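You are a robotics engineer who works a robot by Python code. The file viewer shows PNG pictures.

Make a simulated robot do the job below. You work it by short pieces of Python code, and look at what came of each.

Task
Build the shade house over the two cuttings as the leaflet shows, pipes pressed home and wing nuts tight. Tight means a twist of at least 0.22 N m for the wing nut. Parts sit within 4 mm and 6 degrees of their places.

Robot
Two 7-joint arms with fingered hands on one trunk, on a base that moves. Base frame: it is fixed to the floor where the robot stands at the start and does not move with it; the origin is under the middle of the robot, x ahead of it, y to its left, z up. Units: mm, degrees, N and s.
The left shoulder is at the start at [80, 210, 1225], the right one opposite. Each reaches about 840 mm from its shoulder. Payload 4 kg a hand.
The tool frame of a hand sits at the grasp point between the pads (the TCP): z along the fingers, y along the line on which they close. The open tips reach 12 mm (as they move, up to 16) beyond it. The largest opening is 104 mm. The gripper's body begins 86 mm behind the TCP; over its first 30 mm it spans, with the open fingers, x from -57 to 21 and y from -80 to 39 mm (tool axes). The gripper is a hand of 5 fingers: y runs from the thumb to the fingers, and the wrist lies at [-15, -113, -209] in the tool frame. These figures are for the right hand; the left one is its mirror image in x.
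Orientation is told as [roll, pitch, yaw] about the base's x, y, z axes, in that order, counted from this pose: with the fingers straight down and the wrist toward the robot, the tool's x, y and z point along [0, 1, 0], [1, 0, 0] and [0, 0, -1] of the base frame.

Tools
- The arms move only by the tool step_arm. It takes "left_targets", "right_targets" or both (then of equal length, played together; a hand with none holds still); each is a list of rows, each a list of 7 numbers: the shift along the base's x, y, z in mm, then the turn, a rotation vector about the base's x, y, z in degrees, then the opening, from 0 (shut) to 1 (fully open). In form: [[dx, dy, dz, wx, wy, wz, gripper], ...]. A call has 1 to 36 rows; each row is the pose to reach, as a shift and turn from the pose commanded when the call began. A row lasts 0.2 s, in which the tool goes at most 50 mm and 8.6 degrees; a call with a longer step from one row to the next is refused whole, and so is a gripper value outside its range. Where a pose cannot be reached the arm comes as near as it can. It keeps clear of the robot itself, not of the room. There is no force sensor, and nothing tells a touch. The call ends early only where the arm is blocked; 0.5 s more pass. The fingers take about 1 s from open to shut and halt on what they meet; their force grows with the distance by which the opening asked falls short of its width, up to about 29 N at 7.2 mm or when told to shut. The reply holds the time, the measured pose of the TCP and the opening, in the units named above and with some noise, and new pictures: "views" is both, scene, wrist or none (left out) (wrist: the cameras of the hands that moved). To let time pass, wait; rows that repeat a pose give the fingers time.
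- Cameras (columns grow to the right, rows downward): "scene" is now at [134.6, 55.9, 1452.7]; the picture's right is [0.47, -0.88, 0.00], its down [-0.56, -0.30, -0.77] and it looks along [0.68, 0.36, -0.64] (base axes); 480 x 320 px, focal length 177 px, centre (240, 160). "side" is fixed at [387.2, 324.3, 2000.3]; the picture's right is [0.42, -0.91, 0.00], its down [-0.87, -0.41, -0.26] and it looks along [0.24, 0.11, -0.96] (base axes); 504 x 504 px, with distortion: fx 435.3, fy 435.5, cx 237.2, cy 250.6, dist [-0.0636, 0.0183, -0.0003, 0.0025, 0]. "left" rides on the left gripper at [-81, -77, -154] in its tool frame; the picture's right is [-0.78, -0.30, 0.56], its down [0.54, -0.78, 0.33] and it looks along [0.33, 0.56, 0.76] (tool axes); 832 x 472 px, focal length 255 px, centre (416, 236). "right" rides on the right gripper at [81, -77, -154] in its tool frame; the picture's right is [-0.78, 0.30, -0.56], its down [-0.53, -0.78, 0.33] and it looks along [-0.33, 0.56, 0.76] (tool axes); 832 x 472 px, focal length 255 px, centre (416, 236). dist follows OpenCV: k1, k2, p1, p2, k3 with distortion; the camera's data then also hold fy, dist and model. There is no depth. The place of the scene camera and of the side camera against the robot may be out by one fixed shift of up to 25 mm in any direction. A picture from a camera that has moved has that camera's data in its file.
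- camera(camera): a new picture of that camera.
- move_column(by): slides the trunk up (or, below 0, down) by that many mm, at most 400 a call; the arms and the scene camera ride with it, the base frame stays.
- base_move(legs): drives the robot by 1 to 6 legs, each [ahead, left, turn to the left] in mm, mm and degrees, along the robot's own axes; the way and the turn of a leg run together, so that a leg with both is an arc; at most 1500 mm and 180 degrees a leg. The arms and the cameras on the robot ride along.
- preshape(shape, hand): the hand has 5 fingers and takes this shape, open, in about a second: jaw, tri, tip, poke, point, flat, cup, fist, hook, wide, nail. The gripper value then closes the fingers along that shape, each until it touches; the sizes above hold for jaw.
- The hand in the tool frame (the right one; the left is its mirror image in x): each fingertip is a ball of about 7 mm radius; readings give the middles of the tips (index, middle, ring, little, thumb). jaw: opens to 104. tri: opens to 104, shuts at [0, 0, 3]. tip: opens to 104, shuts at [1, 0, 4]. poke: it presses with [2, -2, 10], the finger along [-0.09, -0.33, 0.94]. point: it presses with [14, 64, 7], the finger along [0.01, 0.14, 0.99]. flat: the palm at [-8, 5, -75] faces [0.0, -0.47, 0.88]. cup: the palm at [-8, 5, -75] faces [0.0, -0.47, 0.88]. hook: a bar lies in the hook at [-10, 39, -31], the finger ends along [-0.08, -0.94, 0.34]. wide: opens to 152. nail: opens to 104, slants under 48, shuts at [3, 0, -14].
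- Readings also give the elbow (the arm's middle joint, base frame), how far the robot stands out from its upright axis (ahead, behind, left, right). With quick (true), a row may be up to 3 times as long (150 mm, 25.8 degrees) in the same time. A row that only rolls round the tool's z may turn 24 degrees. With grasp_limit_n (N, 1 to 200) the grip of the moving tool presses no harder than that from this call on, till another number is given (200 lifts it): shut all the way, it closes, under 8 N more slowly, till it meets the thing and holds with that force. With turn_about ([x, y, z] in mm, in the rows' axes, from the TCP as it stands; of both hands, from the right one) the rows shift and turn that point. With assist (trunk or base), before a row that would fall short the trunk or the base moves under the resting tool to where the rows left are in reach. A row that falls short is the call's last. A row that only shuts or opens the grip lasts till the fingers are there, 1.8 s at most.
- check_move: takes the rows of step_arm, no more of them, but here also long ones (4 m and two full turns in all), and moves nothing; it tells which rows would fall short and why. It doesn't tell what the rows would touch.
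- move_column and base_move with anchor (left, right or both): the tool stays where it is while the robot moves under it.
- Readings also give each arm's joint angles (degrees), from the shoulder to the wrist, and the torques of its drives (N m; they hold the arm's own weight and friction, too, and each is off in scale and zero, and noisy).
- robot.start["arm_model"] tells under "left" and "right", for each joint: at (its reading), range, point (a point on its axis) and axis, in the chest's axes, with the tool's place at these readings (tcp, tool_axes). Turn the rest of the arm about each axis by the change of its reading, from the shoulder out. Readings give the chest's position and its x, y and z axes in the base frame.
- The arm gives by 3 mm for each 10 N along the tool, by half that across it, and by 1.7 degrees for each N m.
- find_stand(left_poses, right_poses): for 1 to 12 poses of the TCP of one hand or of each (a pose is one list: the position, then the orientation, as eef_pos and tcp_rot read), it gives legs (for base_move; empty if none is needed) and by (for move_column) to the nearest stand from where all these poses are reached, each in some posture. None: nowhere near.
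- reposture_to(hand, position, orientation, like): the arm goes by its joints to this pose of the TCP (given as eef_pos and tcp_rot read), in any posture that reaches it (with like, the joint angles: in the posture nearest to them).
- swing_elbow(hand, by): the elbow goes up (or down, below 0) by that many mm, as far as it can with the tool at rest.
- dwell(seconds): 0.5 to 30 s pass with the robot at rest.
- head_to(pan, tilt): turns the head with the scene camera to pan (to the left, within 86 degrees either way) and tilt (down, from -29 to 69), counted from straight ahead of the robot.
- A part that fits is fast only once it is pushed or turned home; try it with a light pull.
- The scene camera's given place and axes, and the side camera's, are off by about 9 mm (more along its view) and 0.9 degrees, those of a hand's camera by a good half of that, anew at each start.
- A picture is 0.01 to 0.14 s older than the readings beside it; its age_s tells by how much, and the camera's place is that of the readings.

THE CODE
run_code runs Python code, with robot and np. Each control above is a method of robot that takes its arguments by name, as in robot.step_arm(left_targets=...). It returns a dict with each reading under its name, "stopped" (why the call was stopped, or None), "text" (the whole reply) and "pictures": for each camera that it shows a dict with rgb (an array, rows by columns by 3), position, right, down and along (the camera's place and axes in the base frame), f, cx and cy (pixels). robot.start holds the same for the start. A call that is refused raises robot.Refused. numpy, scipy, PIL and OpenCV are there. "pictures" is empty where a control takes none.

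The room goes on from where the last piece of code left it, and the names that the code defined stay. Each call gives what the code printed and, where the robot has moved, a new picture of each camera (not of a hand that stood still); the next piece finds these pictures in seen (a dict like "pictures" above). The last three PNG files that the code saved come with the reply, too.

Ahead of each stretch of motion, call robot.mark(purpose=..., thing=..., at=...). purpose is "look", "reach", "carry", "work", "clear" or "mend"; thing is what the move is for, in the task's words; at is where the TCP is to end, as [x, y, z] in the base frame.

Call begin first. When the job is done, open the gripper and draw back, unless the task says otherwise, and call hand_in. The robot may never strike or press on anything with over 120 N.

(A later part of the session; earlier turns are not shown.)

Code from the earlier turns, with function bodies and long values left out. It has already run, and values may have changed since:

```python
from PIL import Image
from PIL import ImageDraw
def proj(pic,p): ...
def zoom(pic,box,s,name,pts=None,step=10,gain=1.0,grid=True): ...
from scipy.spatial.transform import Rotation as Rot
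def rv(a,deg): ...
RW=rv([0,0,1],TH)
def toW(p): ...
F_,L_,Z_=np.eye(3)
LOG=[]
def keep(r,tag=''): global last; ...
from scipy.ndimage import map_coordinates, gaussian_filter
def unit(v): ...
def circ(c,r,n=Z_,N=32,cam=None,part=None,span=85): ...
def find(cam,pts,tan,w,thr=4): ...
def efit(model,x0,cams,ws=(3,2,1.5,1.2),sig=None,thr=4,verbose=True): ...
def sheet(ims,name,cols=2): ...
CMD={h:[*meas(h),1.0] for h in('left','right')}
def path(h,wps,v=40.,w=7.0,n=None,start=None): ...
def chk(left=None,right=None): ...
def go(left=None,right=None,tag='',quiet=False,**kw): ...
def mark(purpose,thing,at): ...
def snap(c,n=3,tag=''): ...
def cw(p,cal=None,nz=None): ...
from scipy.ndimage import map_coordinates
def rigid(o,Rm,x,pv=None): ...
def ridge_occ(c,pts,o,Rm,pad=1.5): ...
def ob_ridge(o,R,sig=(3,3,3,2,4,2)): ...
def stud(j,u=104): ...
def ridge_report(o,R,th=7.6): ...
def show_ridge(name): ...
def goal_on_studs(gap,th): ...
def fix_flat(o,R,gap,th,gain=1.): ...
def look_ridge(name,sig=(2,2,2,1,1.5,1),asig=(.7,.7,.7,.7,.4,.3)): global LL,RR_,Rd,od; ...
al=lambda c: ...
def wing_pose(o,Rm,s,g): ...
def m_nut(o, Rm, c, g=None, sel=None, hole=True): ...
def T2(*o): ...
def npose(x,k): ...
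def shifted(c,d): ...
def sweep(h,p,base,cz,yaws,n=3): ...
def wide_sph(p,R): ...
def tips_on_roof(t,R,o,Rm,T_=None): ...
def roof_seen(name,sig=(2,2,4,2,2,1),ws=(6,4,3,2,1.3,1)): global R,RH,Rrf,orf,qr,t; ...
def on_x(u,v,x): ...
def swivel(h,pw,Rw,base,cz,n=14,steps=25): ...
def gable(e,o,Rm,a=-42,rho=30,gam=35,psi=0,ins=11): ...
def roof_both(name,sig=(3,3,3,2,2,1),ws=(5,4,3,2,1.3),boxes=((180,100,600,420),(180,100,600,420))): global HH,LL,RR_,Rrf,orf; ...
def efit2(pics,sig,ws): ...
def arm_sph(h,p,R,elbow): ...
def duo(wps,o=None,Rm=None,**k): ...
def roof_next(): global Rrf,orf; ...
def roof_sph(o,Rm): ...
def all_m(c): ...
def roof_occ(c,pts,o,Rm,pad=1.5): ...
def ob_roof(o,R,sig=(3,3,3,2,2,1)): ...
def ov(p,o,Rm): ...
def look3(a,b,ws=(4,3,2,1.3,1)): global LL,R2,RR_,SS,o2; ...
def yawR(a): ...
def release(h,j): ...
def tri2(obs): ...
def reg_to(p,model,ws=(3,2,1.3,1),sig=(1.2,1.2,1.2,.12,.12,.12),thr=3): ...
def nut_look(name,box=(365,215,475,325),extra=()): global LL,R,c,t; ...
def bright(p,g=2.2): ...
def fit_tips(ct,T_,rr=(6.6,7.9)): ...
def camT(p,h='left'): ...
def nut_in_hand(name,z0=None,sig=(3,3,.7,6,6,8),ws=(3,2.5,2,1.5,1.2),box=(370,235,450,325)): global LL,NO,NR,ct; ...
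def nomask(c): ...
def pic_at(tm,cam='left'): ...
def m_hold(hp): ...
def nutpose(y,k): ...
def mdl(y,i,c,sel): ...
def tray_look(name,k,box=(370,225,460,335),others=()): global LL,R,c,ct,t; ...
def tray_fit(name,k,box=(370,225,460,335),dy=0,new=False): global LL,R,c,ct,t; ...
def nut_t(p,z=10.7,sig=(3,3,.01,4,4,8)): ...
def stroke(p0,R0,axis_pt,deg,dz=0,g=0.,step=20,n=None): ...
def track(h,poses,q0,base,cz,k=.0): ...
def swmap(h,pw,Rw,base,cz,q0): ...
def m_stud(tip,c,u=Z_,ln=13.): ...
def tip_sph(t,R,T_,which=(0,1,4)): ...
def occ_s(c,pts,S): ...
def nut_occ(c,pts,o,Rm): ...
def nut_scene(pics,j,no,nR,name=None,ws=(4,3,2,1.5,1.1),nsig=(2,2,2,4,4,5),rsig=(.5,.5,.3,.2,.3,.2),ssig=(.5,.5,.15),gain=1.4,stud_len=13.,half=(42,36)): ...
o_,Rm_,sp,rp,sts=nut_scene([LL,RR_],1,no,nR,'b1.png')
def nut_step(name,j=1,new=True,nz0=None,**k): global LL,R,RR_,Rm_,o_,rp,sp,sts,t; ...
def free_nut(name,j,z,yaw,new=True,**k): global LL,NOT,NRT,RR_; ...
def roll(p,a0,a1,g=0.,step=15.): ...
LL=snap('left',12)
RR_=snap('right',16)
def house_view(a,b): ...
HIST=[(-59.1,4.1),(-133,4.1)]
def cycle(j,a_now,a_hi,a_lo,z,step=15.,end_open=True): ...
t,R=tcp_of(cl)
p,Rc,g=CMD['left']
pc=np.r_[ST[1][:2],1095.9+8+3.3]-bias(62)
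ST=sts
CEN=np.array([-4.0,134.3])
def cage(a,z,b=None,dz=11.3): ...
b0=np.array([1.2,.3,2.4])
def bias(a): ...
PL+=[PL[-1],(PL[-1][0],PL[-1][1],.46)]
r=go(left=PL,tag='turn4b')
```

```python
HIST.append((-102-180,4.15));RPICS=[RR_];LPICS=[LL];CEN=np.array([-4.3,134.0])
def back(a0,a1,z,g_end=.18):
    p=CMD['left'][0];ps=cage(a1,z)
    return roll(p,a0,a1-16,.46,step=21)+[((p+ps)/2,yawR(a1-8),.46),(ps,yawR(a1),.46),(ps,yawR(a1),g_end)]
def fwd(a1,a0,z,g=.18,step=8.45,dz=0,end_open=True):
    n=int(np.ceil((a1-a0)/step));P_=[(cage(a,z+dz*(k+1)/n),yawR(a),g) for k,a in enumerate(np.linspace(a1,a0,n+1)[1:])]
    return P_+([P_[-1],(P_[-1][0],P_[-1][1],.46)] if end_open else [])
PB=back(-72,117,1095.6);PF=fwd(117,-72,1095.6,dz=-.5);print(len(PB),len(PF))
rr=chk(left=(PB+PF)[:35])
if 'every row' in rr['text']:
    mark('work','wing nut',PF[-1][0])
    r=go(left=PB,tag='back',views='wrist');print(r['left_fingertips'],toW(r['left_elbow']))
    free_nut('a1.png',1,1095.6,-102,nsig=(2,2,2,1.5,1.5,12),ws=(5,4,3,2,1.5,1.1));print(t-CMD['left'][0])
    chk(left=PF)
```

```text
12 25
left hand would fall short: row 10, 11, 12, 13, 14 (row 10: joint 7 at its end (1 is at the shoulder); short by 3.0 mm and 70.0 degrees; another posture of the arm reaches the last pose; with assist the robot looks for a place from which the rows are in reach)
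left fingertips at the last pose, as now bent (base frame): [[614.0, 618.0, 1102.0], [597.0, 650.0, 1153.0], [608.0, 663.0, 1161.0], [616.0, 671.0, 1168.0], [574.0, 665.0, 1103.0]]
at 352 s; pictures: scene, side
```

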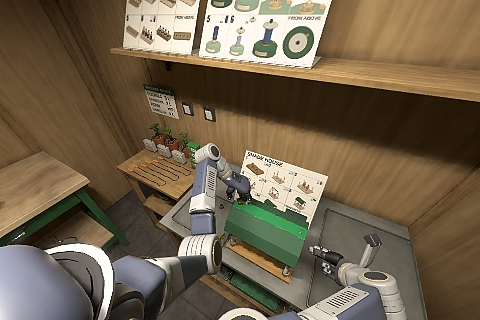

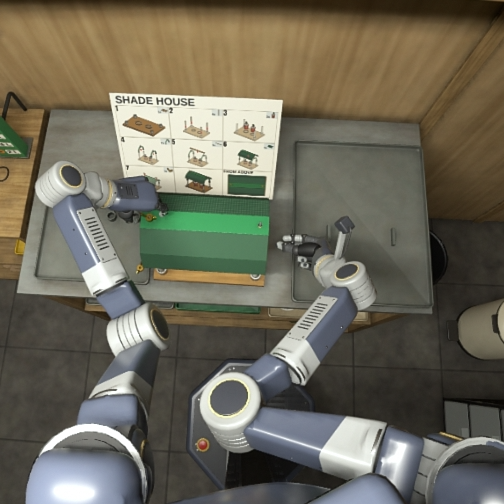

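```python
def rows(h,poses):
    p,R,_=CMD[h];out=[];prev=np.zeros(3)
    for q,Q,g in poses:
        v=Rot.from_matrix(Q@R.T).as_rotvec();a=np.linalg.norm(v)
        if a>1:
            v2=v*(1-2*np.pi/a)
            if np.linalg.norm(v2-prev)<np.linalg.norm(v-prev): v=v2
        prev=v;out.append([*map(float,RW@(q-p)),*map(float,np.degrees(RW@v)),float(g)])
    return out
rr=chk(left=(PB+PF)[:35])
```

```text
every row is in reach
left fingertips at the last pose, as now bent (base frame): [[614.0, 618.0, 1102.0], [597.0, 650.0, 1153.0], [608.0, 663.0, 1161.0], [616.0, 671.0, 1168.0], [574.0, 665.0, 1103.0]]
at 352 s; pictures: scene, side
```

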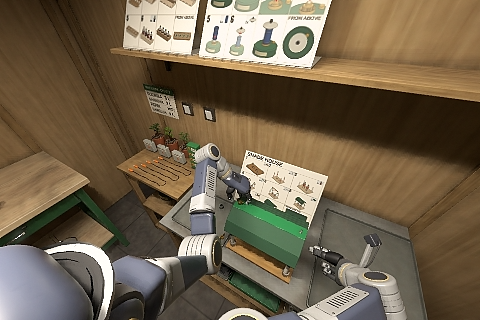

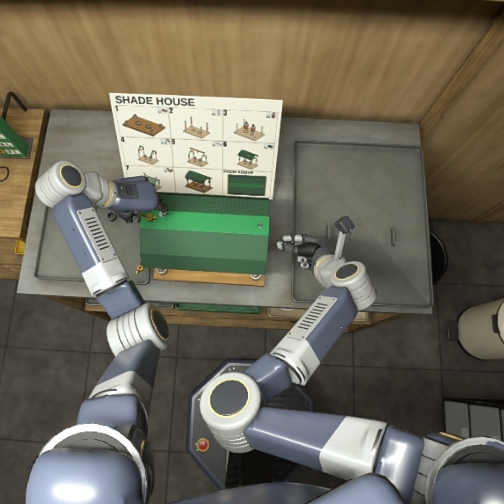

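```python
mark('work','wing nut',PF[-1][0])
r=go(left=PB,tag='back');print(r['left_fingertips'],toW(r['left_elbow']))
free_nut('a1.png',1,1095.6,-102,nsig=(2,2,2,1.5,1.5,12),ws=(5,4,3,2,1.5,1.1));print(t-CMD['left'][0])
chk(left=fwd(117,-95,1095.6,dz=-.5))
```

```text
left at [  -1.34  134.03 1106.8 ] off [ 4.74 -0.72  1.77] rot off [-0.22 -0.   -0.  ] open 16.2 q [-22, 49, 34, 57, -62, -110, 100]
[[-0.4, 13.5, 3.7], [8.6, -3.3, -51.4], [23.7, -6.8, -59.1], [36.7, -7.9, -64.6], [0.1, -15.9, 2.8]] [-256.82  -16.91 1248.7 ]
med 0.13 roof [-0.3 -0.5  0.   0.1  0.1  0.1] studs [-0.7 -0.9  0.   0.1 -0.5 -0. ] [('left', [-0.6, 0.1, 2.3, 0.1, -0.3, 0.1], [52, 63, 8, 0, 18]), ('right', [-1.0, 1.7, -1.2, 0.0, -0.1, -0.1], [44, 185, 1, 25, 63])]
nut [  -3.75  133.56 1096.49] axis tilt deg [-1.2  2. ] wing yaw -102.2 | nut minus stud tip [ 1.27 -0.04 -9.16]
tcp [  -4.83  135.66 1107.31] nut in tool [-0.04 -2.39 10.82] [ 0.01  0.04 -1.  ]
gap under the nut 4.42
[1.26 0.91 2.28]
every row is in reach
left fingertips at the last pose, as now bent (base frame): [[598.0, 629.0, 1102.0], [601.0, 648.0, 1157.0], [614.0, 655.0, 1165.0], [626.0, 660.0, 1171.0], [589.0, 657.0, 1103.0]]
at 357 s; pictures: scene, left, side, a1.png
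```

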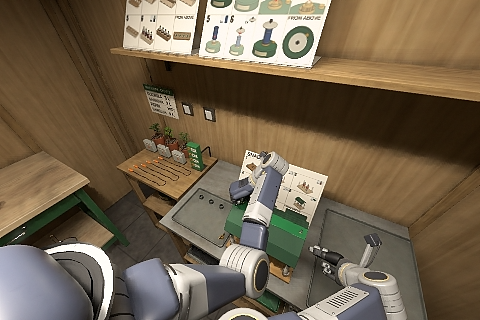

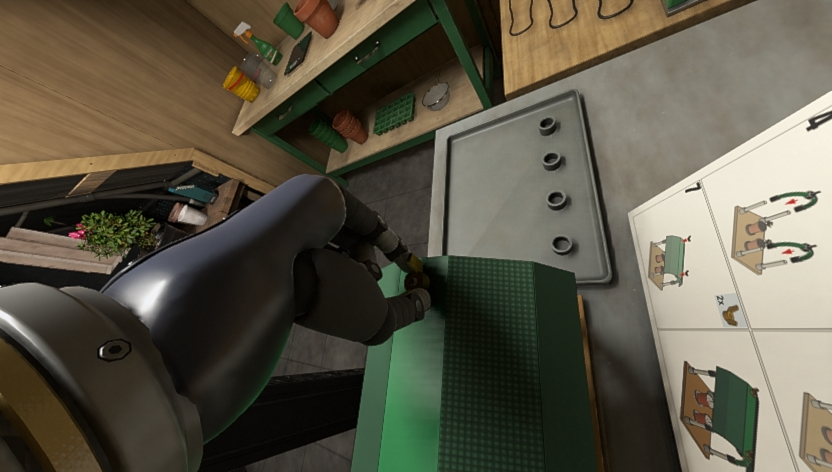

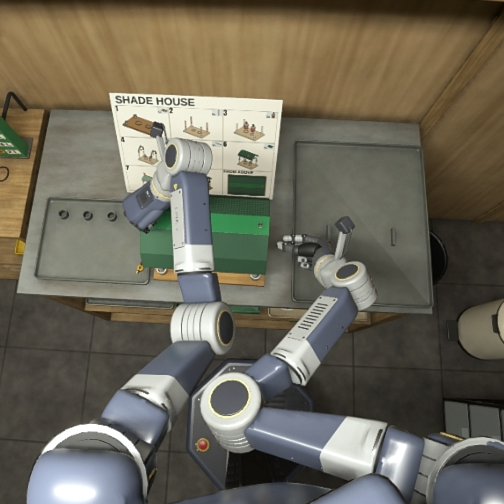

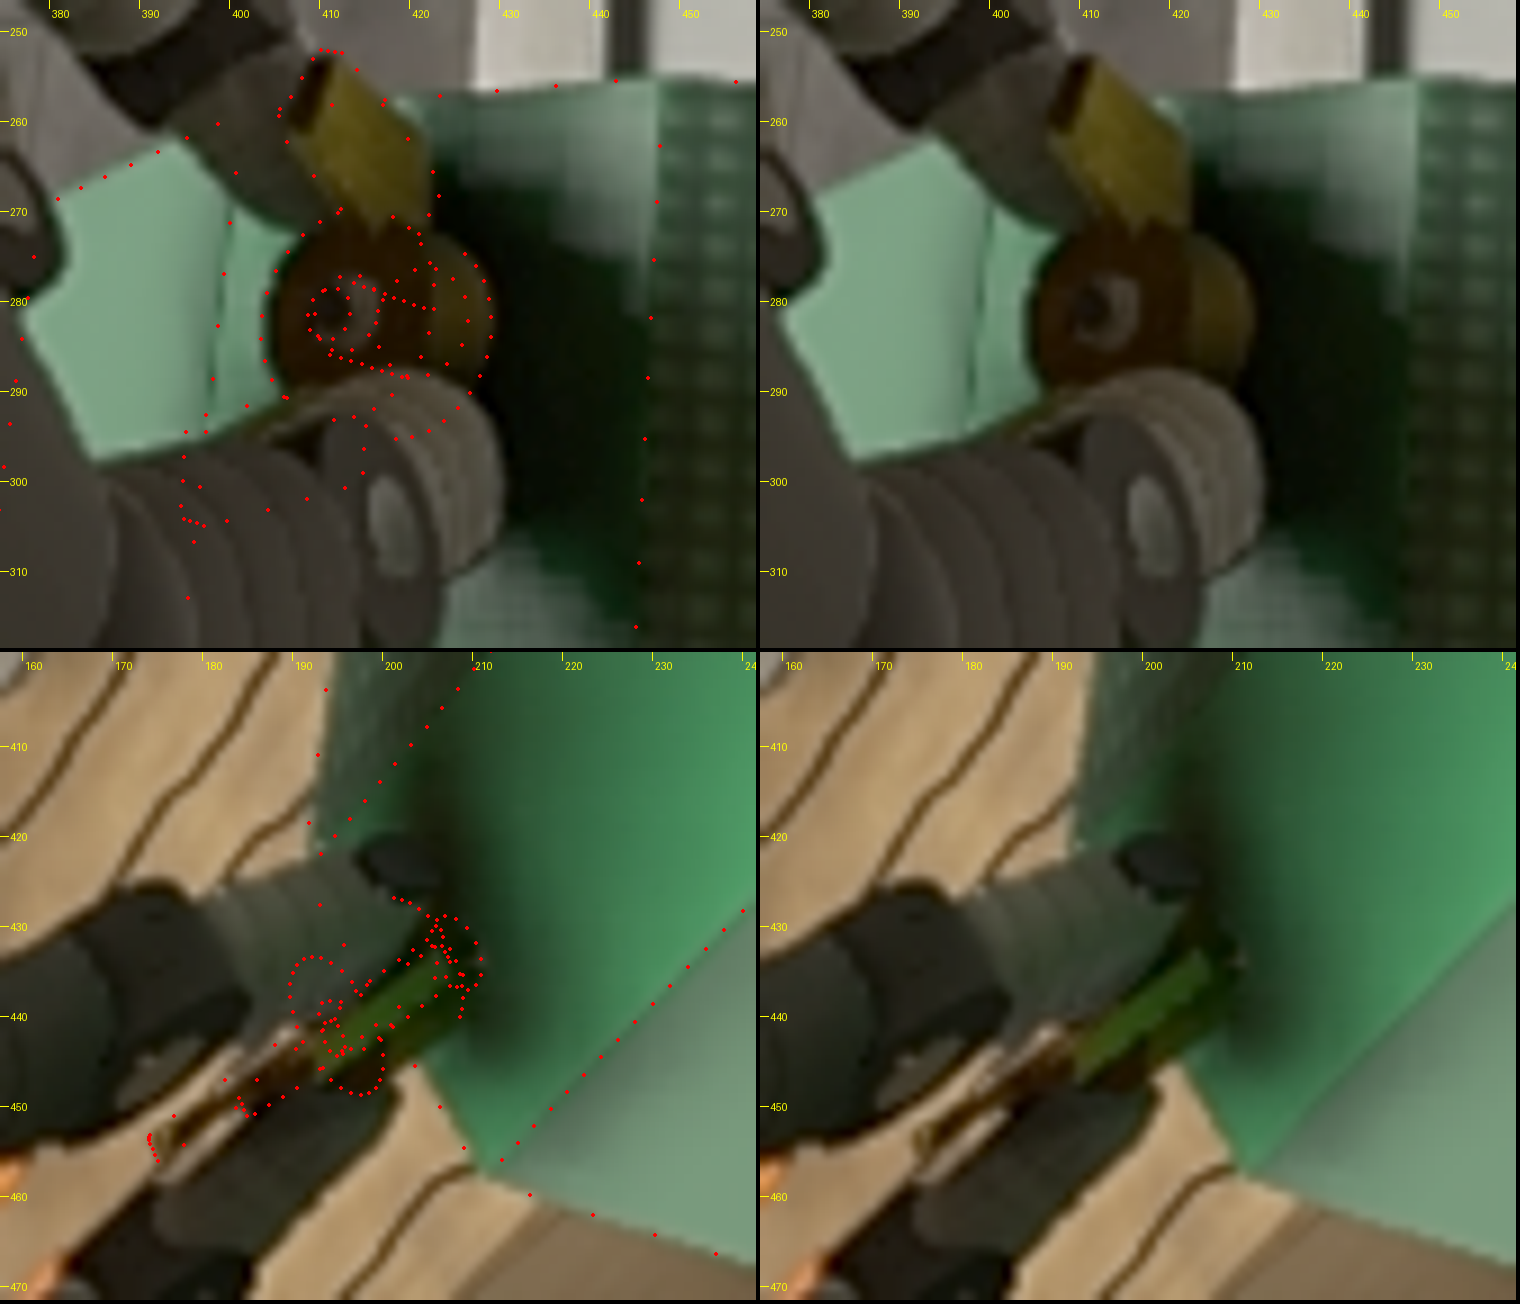

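```python
def bias(a): return np.array([np.interp(a,[-72,0,64,117],v) for v in([3.6,3.7,2.2,1.6],[-1.8,.2,.3,.7],[2.6,3.1,2.6,2.2])])
PF=fwd(117,-83,1095.6,dz=-.5)
mark('work','wing nut',PF[-1][0])
r=go(left=PF,tag='turn5');print(r['left_fingertips'],r['left_joint torques'],toW(r['left_elbow']))
free_nut('b1.png',1,1095.2,-113,nsig=(2,2,2,1.5,1.5,12),ws=(5,4,3,2,1.5,1.1));print(t-CMD['left'][0])
```

```text
left at [  -5.09  136.22 1105.  ] off [3.27 0.78 1.2 ] rot off [0.36 0.35 0.4 ] open 47.3 q [12, 45, 17, 60, 25, -113, -99]
[[0.0, 30.7, 4.4], [8.7, -4.4, -47.1], [24.7, -6.9, -55.1], [36.8, -7.8, -61.9], [0.3, -32.3, 3.3]] [0.63, 13.14, -0.14, 6.79, 1.12, -0.22, 0.24] [-258.73  109.68 1231.3 ]
med 0.12 roof [ 0.  -0.6  0.3 -0.1  0.2  0.2] studs [ 0.  -1.5  0.   0.7  0.3 -0. ] [('left', [0.5, -1.3, 1.0, 0.0, 0.0, -0.1], [79, 173, 12, 24, 89]), ('right', [-1.6, 1.4, -0.9, -0.0, -0.1, -0.0], [40, 175, 0, 26, 63])]
nut [  -4.62  133.38 1095.46] axis tilt deg [-1.7  0.4] wing yaw -111.8 | nut minus stud tip [ -0.33   0.35 -10.17]
tcp [  -5.37  133.39 1104.51] nut in tool [0.79 0.15 9.04] [-0.04 -0.01 -1.  ]
gap under the nut 3.67
[ 2.99 -2.05  0.71]
at 364 s; pictures: scene, left, side, b1.png
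```

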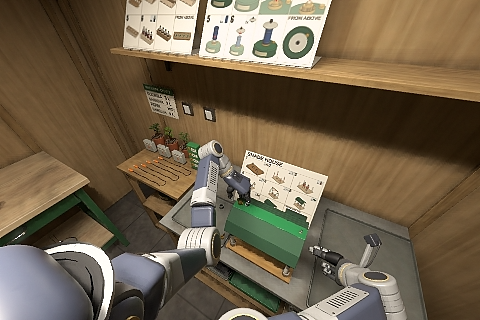

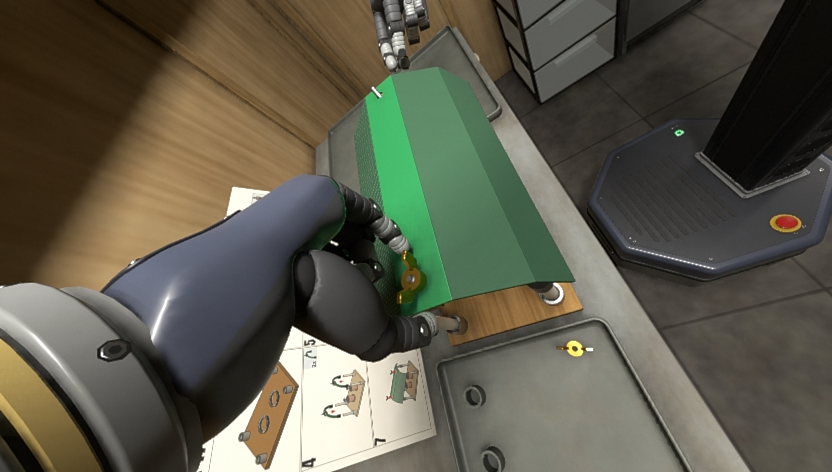

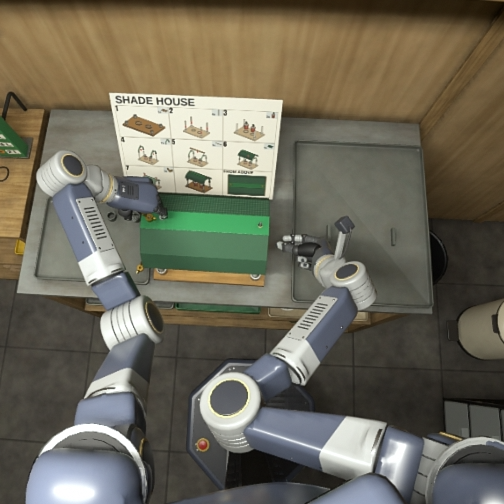

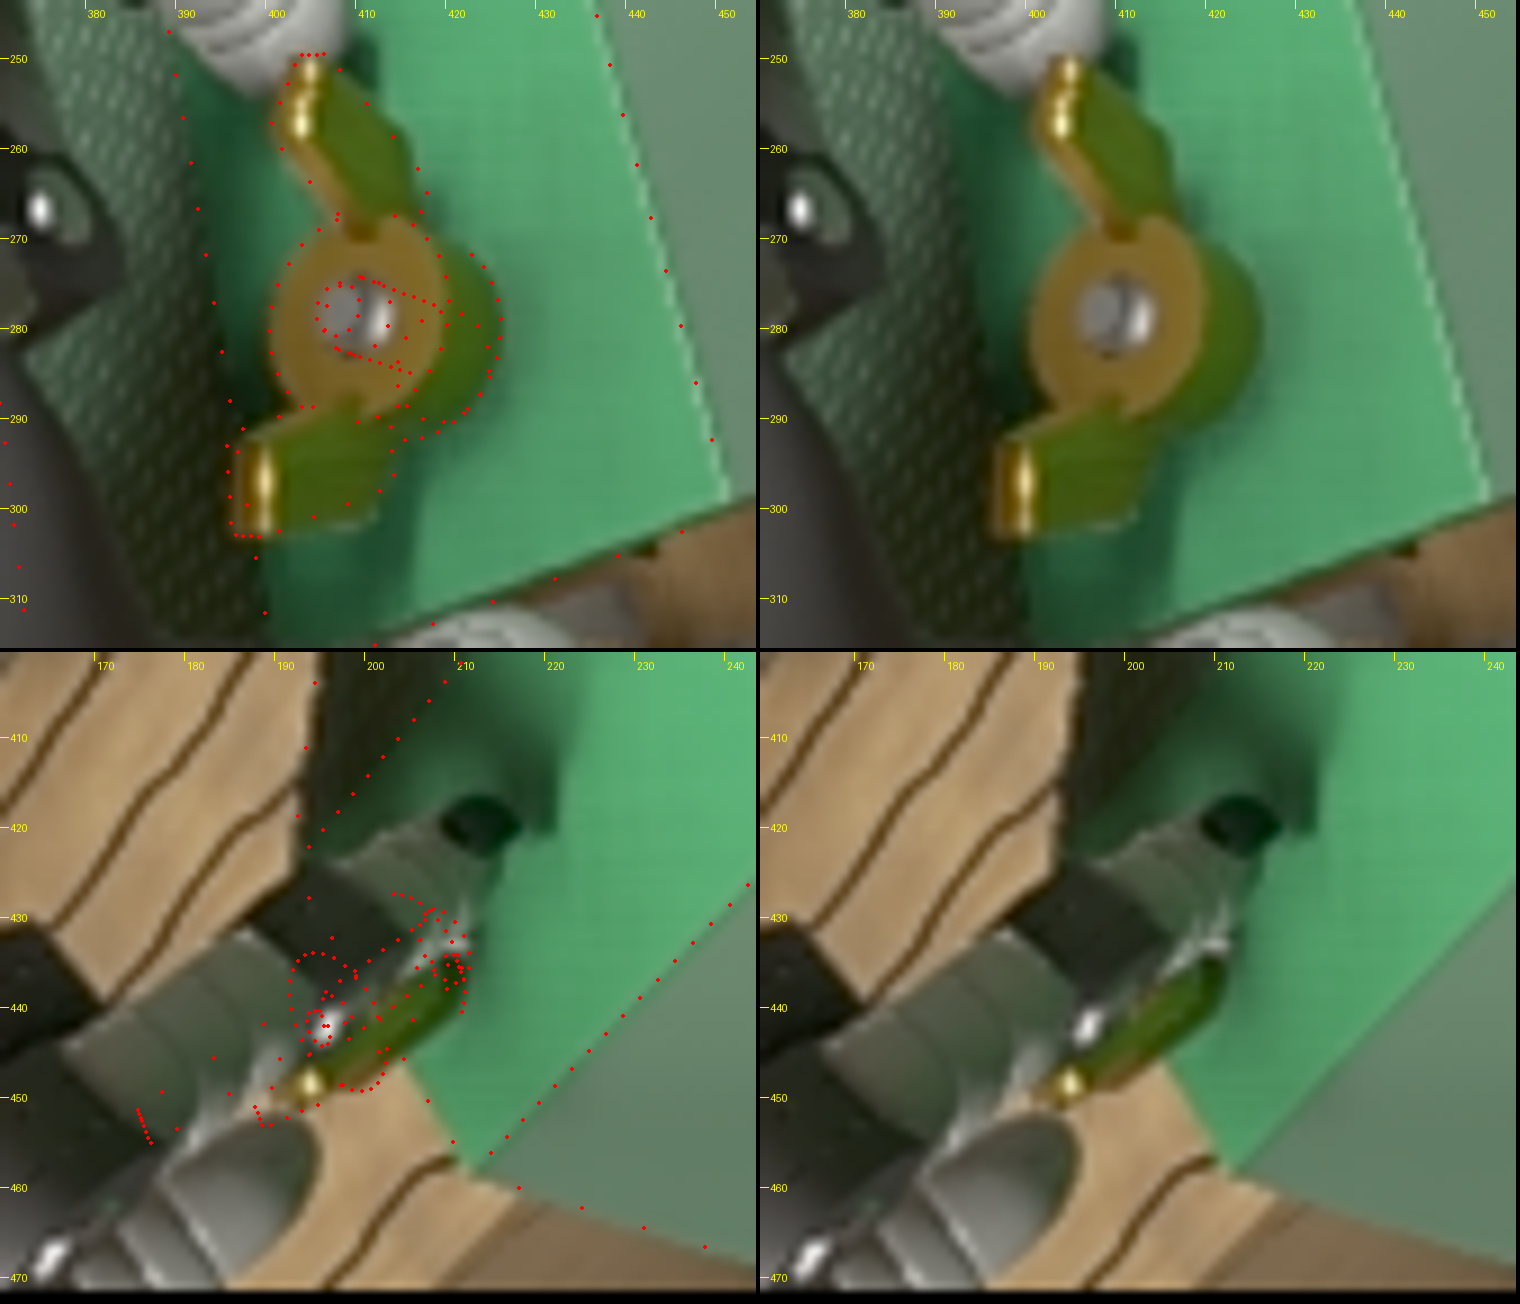

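```python
def protrusion(p,z,j=1,show=None):
    c=nomask(cw(p));a=p['rgb'].astype(float);top=np.r_[ST[j][:2],z+8.4];u=proj(c,top[None])[0];dv=proj(c,(top+[0,0,1])[None])[0]-u
    # hub top circle
    c['f32']=gaussian_filter(p['rgb'].astype(np.float32),(.5,.5,0))
    x=efit(lambda x,c:circ(top+[x[0],x[1],0],8.54+x[2],N=48),np.zeros(3),[c],ws=(3,2,1.3,1),sig=np.array([2,2,.1]),thr=2,verbose=False);top=top+[x[0],x[1],0];u=proj(c,top[None])[0]
    s=np.arange(-8,8.01,.1);e=unit(dv);pr=np.mean([np.stack([map_coordinates(a[...,k],[u[1]+s*e[1]+o*e[0],u[0]+s*e[0]-o*e[1]],order=3) for k in range(3)],-1) for o in(-.5,0,.5)],0)
    grey=pr[:,2]/(pr[:,0]+1e-6);hi=np.median(grey[(s>0)&(s<3)]);lo=np.median(grey[(s>6.5)]);k=np.where((s>2)&(grey<(hi+lo)/2))[0][0]
    return s[k]/np.linalg.norm(dv),pr,s,np.linalg.norm(dv)
PS=[(pic_at(327.5),1095.9,0),(pic_at(337.3),1095.9,74),([p for p in LOG if p['cam']=='left' and 348<p['rd']['time']<350][-1],1095.8,150),(LPICS[0],1095.6,223),(LL,1095.3,413)]
ims=[]
for p,z,an in PS:
    h_,pr,s_,sc_=protrusion(p,z);c=cw(p);el=np.arcsin(unit(c['position']-ST[1])[2]);print(an,'far edge of the stud, as height %.2f'%h_,'less rim %.2f'%(h_-3*np.tan(el)),sc_.round(2),np.degrees(el).round(1))
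    u=proj(c,np.r_[ST[1][:2],z+8.4][None])[0];ims.append(zoom(c,(u[0]-12,u[1]-12,u[0]+12,u[1]+12),13,None,grid=False,gain=1.4))
sheet(ims,'a1.png',cols=5)
```

```text
0 far edge of the stud, as height 4.89 less rim 0.21 0.67 57.4
74 far edge of the stud, as height 4.64 less rim 0.50 0.82 54.0
150 far edge of the stud, as height 3.96 less rim -0.16 0.81 53.9
223 far edge of the stud, as height 4.96 less rim 0.94 0.83 53.3
413 far edge of the stud, as height 4.94 less rim 0.96 0.83 53.0
at 364 s; pictures: a1.png
```

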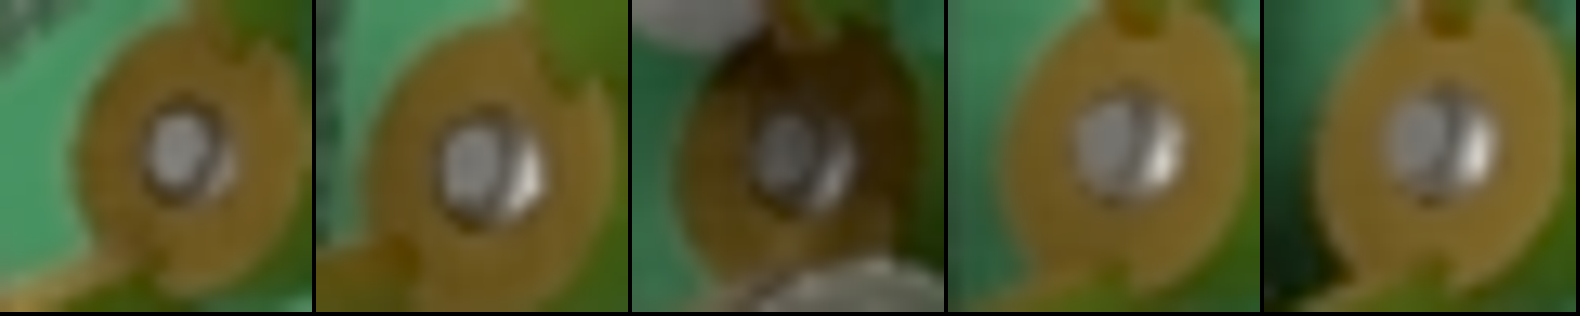

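```python
HIST.append((-111.8-360,3.0));RPICS.append(RR_);LPICS.append(LL);TOT=413
def bias(a): return np.array([np.interp(a,[-83,-60,0,64,117],v) for v in([3.1,3.5,3.7,2.2,1.6],[-1.8,-1.6,.2,.3,.7],[1.4,2.8,3.1,2.6,2.2])])
CEN=np.array([-4.4,133.7])
def yaw_now(h='left'): return np.degrees(np.arctan2(CMD[h][1][1,1],CMD[h][1][0,1]))
def half_turn(z,a_hi=107,a_lo=-82):
    PB=back(yaw_now(),a_hi,z);mark('work','wing nut',PB[-1][0]);r=go(left=PB,tag='back',views='none',quiet=True)
    if r['stopped']: return False
    r=go(left=fwd(a_hi,a_lo,z),tag='fwd');print(r['left_joint torques']);return not r['stopped']
for k in range(2):
    if not half_turn(1094.9-.3*k): break
    TOT+=180
free_nut('b1.png',1,1094.2,-112,nsig=(2,2,2,1.5,1.5,12),ws=(5,4,3,2,1.5,1.1));print(t-CMD['left'][0],TOT)
```

```text
left at [  -4.49  135.32 1107.3 ] off [3.48 0.2  2.56] rot off [ 0.31 -0.06 -0.  ] open 49.7 q [12, 45, 18, 60, 25, -112, -98]
[0.86, 13.09, -0.05, 6.53, 1.11, -0.32, 0.26]
left at [  -5.57  134.26 1106.5 ] off [ 2.4  -0.87  2.06] rot off [0.08 0.11 0.4 ] open 49.5 q [11, 45, 19, 60, 24, -113, -98]
[1.15, 13.73, -0.5, 5.91, 1.08, -0.17, 0.21]
med 0.12 roof [ 0.5 -3.   0.4 -0.1  0.3  0.1] studs [ 0.6 -1.  -0.   0.6 -0.2 -0. ] [('left', [0.2, -0.7, 0.8, 0.1, -0.1, -0.1], [80, 171, 12, 24, 92]), ('right', [-1.3, 1.0, -1.0, -0.1, -0.1, -0.1], [50, 177, 4, 26, 63])]
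nut [  -4.43  133.85 1094.53] axis tilt deg [-0.7 -0.3] wing yaw -102.5 | nut minus stud tip [ -0.7    0.29 -11.09]
tcp [  -5.29  132.08 1106.46] nut in tool [ 1.16 -1.63 11.93] [-0.02  0.01 -1.  ]
gap under the nut 2.57
[ 2.68 -3.04  2.02] 773
at 383 s; pictures: scene, side, b1.png
```

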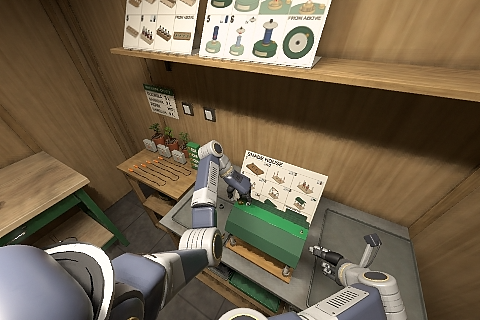

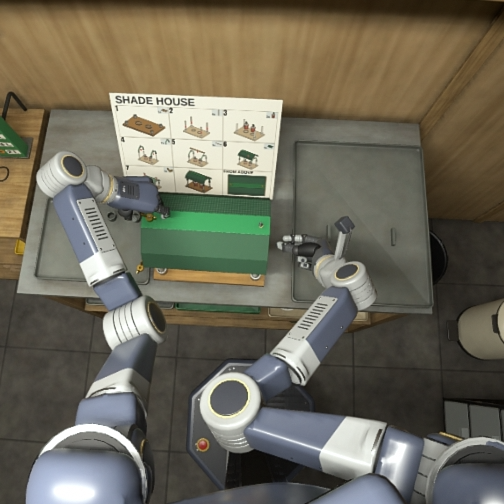

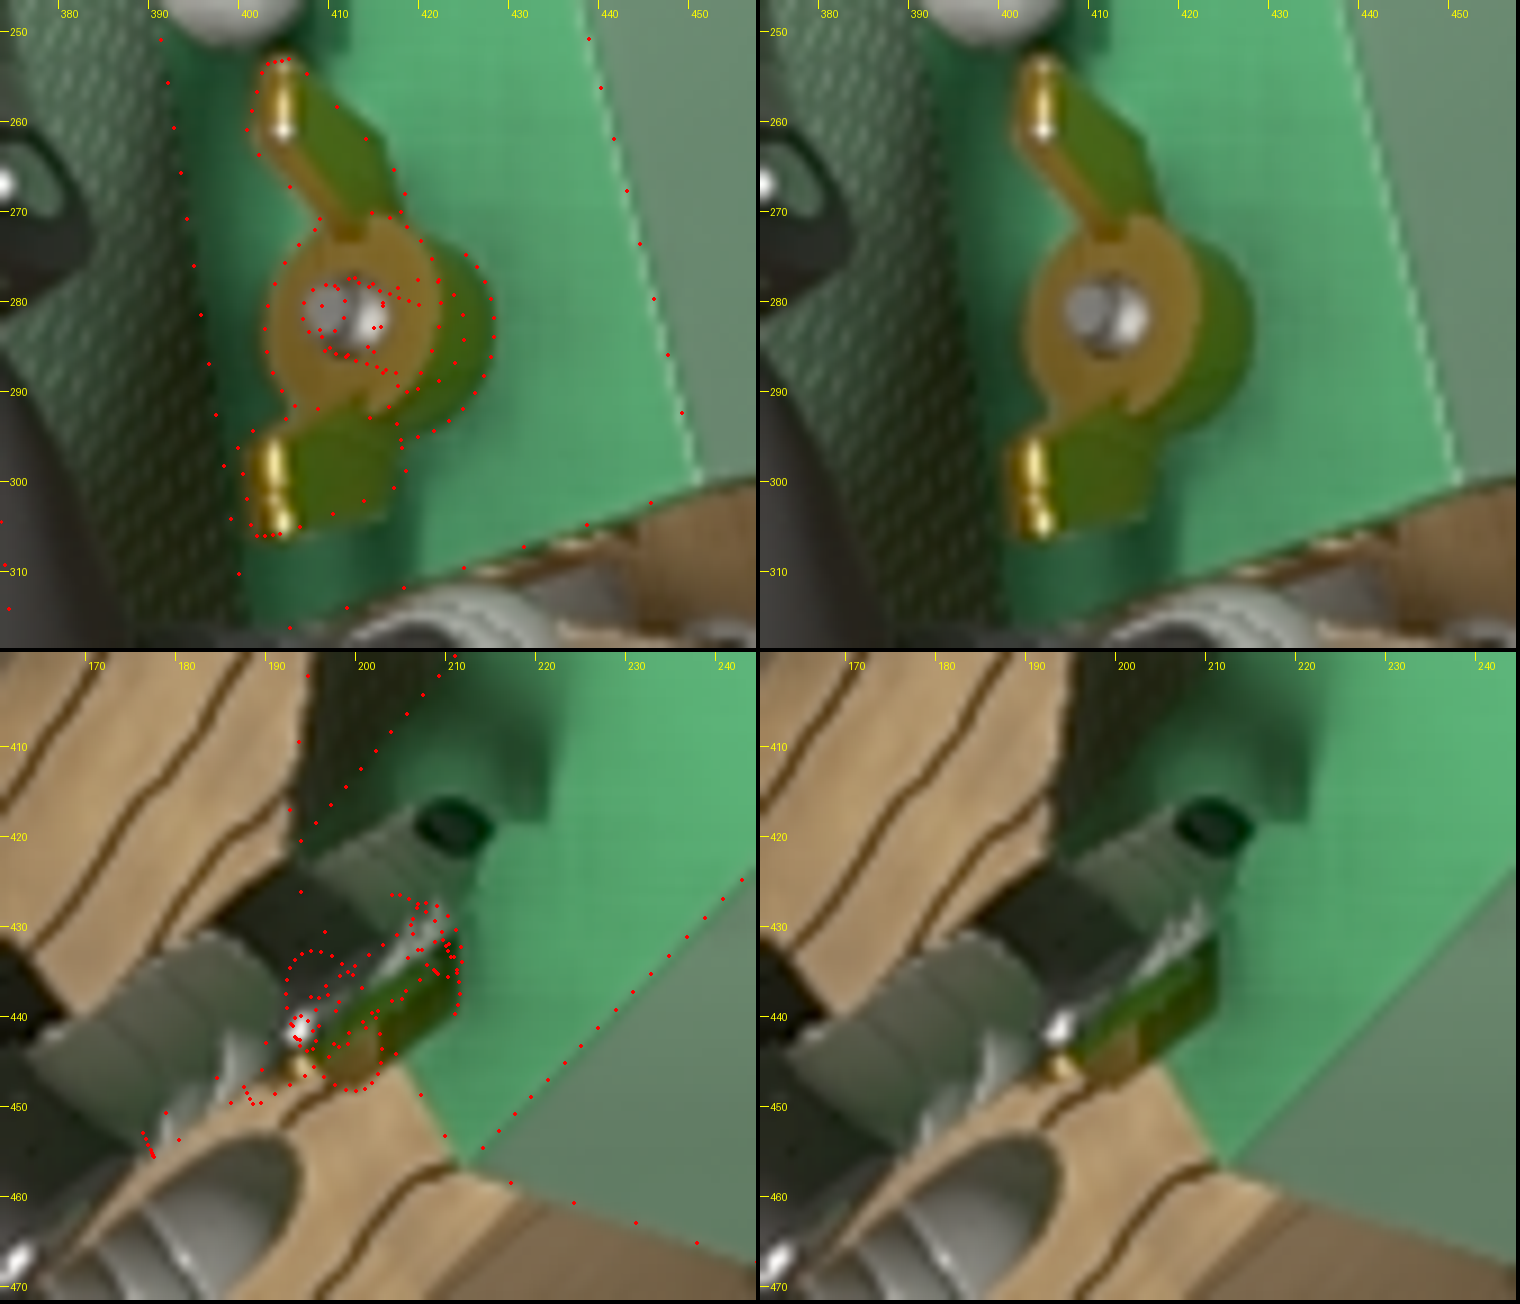

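```python
RPICS.append(RR_);LPICS.append(LL);TOT=763
def prof(p,z,j=1):
    c=nomask(cw(p));a=p['rgb'].astype(float);top=np.r_[ST[j][:2],z+8.4];c['f32']=gaussian_filter(p['rgb'].astype(np.float32),(.5,.5,0))
    x=efit(lambda x,c:circ(top+[x[0],x[1],0],8.54,N=48),np.zeros(2),[c],ws=(3,2,1.3,1),sig=np.array([2,2]),thr=2,verbose=False);top=top+[x[0],x[1],0]
    d=unit((c['position']-top)*[1,1,0]);n_=np.cross(Z_,d);s=np.arange(-11,11.01,.1);out=0
    for o in(-.5,0,.5):
        U=proj(c,top+np.outer(s,d)+o*n_);out=out+np.stack([map_coordinates(a[...,k],[U[:,1],U[:,0]],order=3) for k in range(3)],-1)/3
    return s,out,np.tan(np.arcsin(unit(c['position']-top)[2]))
def plot_prof(PS,name):
    im=Image.new('RGB',(1320,170*len(PS)),'white');d=ImageDraw.Draw(im)
    for i,(p,z,an,j) in enumerate(PS):
        s,pr,tn=prof(p,z,j);y0=170*i+165
        for xx in range(-11,12): d.line([((xx+11)*60,y0-160),((xx+11)*60,y0)],fill=(220,220,220));d.text(((xx+11)*60+2,y0-12),str(xx),fill=(0,0,0))
        for k,col in enumerate(('red','green','blue')): d.line([((a+11)*60,y0-b*.7) for a,b in zip(s,pr[:,k])],fill=col,width=2)
        L_m=gaussian_filter(pr.sum(1),1.5);w=(s>-3)&(s<2.4);mins=[k for k in np.where(w)[0] if L_m[k]<L_m[k-1] and L_m[k]<=L_m[k+1]];km=min(mins,key=lambda k:L_m[k]) if mins else None
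        blue=pr[:,2];bg=np.median(blue[(s>-8)&(s<-6.3)]);fg=np.max(blue[(s>-5)&(s<(s[km] if km else 0))]);kf=np.where((blue>(bg+fg)/2)&(s>-6.5))[0][0]
        print(an,'dark line at %.2f -> h %.2f | far edge %.2f -> h %.2f'%(s[km],(2.55-s[km])*tn+.45,s[kf],(-2.1-s[kf])*tn) if km else None)
        d.text((5,y0-158),str(an),fill=(0,0,0))
    im.save(name)
PS=[(pic_at(327.5),1095.9,0,1),(pic_at(337.3),1095.7,74,1),(LPICS[0],1095.3,223,1),(LPICS[1],1094.7,413,1),(LPICS[2],1093.8,763,1)]
plot_prof(PS,'a1.png')
```

```text
0 dark line at 1.60 -> h 1.95 | far edge -2.70 -> h 0.95
74 dark line at 1.10 -> h 2.47 | far edge -3.00 -> h 1.25
223 dark line at 0.80 -> h 2.82 | far edge -3.50 -> h 1.89
413 dark line at 0.70 -> h 2.93 | far edge -3.60 -> h 2.01
763 dark line at -0.20 -> h 4.19 | far edge -4.70 -> h 3.54
at 383 s; pictures: a1.png
```

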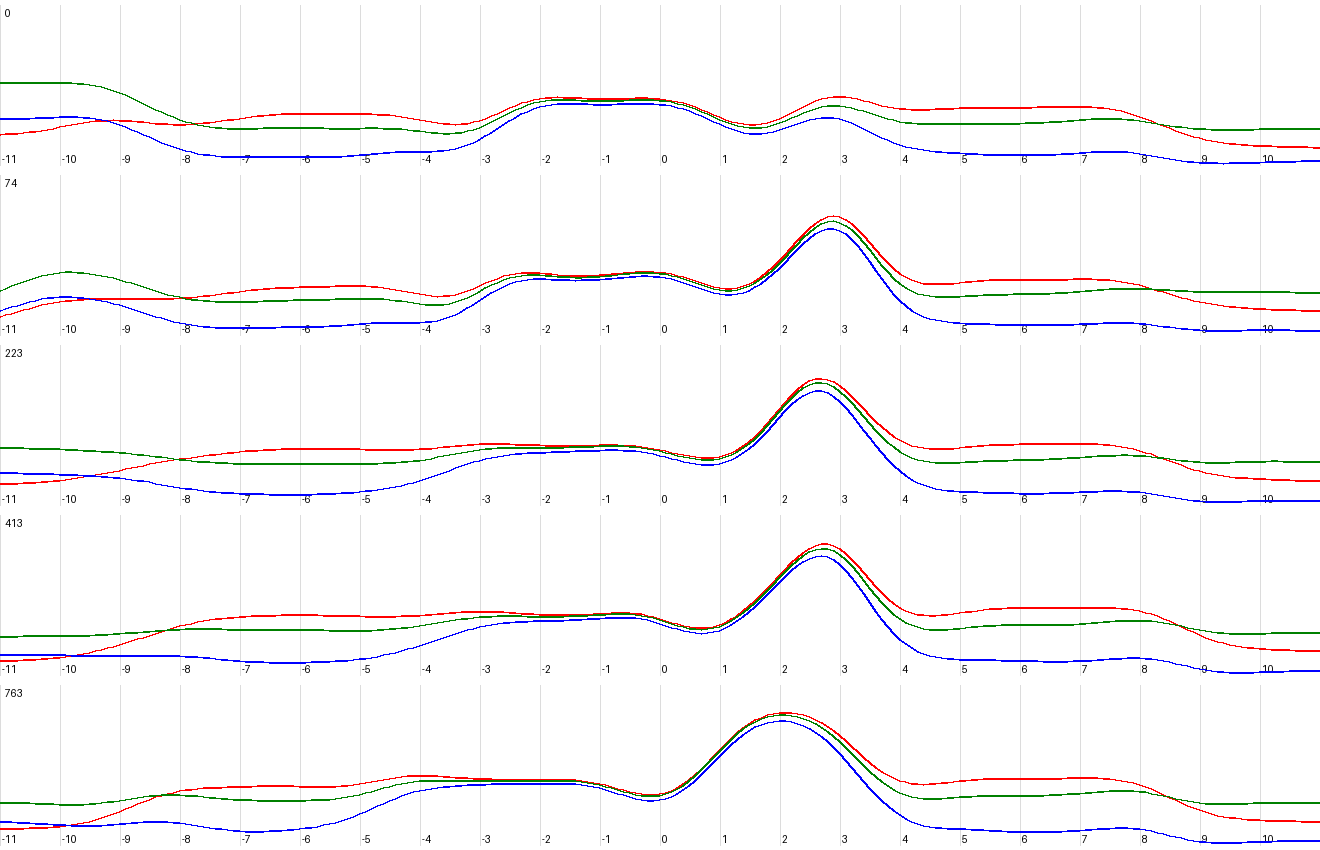

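```python
def wing_now(z,guess,j=1,h='left'):
    """wing yaw from the hand's own camera"""
    p=bright(snap(h,6),1.5);c=nomask(cw(p));best=None
    for dy in(-10,0,10):
        sel={};o0=np.r_[CEN,z];R0=rv(Z_,guess+dy)
        x=efit(lambda x,c:m_nut(*rigid(o0,R0,x),c,sel=sel),np.zeros(6),[c],ws=(4,3,2,1.3),sig=np.array([3,3,.3,.3,.3,10]),thr=2,verbose=False)
        pts,tan=m_nut(*rigid(o0,R0,x),c,sel=sel);e,n_,ok=find(c,pts,tan,1.5,2);sc=np.mean(ok&(np.abs(((proj(c,pts)-e)*n_).sum(1))<.6))
        if best is None or sc>best[0]: best=(sc,guess+dy+x[5],x)
    print('wing %.1f score %.2f'%(best[1],best[0]),best[2][:3]);return best[1]
WY=-102.5
for k in range(2):
    if not half_turn(1094.2,a_hi=WY+180+38,a_lo=-82): break
    w2=wing_now(1093.3,-106);TOT+=WY+180-w2;WY=w2
free_nut('b1.png',1,1092.9,WY,nsig=(2,2,2,1.5,1.5,12),ws=(5,4,3,2,1.5,1.1));print(t-CMD['left'][0],TOT)
LPICS.append(LL);plot_prof([(LPICS[2],1093.8,763,1),(LL,1092.8,TOT,1)],'b2.png')
```

```text
left at [  -4.82  135.57 1108.4 ] off [3.15 0.44 4.36] rot off [0.2  0.03 0.2 ] open 49.1 q [11, 45, 18, 60, 24, -113, -98]
[0.97, 13.36, 0.02, 5.97, 1.08, -0.22, 0.18]
wing -111.0 score 0.71 [0.2  0.77 0.31]
left at [  -4.45  134.88 1107.5 ] off [ 3.52 -0.25  3.46] rot off [-0.04  0.3   0.1 ] open 46.4 q [11, 45, 20, 60, 24, -113, -99]
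[0.97, 13.05, -0.07, 6.66, 1.16, -0.21, 0.23]
wing -106.2 score 0.81 [0.09 2.67 1.2 ]
med 0.12 roof [ 0.2 -2.5  0.2 -0.1  0.3  0.2] studs [ 0.1 -0.6  0.   0.6 -0.2  0. ] [('left', [0.6, -1.7, 1.9, -0.0, -0.0, -0.1], [72, 173, 13, 26, 93]), ('right', [-1.5, 1.1, -0.8, -0.0, -0.1, -0.1], [53, 178, 0, 26, 62])]
nut [  -4.49  134.15 1093.17] axis tilt deg [-0.9 -1.1] wing yaw -97.5 | nut minus stud tip [ -0.27   0.29 -12.46]
tcp [  -4.01  131.82 1106.64] nut in tool [-0.09 -2.43 13.47] [-0.02  0.02 -1.  ]
gap under the nut 1.47
[ 3.96 -3.31  2.6 ] 1126.6673823303092
763 dark line at -0.20 -> h 4.19 | far edge -4.70 -> h 3.54
1126.6673823303092 dark line at -0.80 -> h 5.10 | far edge -5.40 -> h 4.58
at 402 s; pictures: scene, left, side, b1.png, b2.png
```

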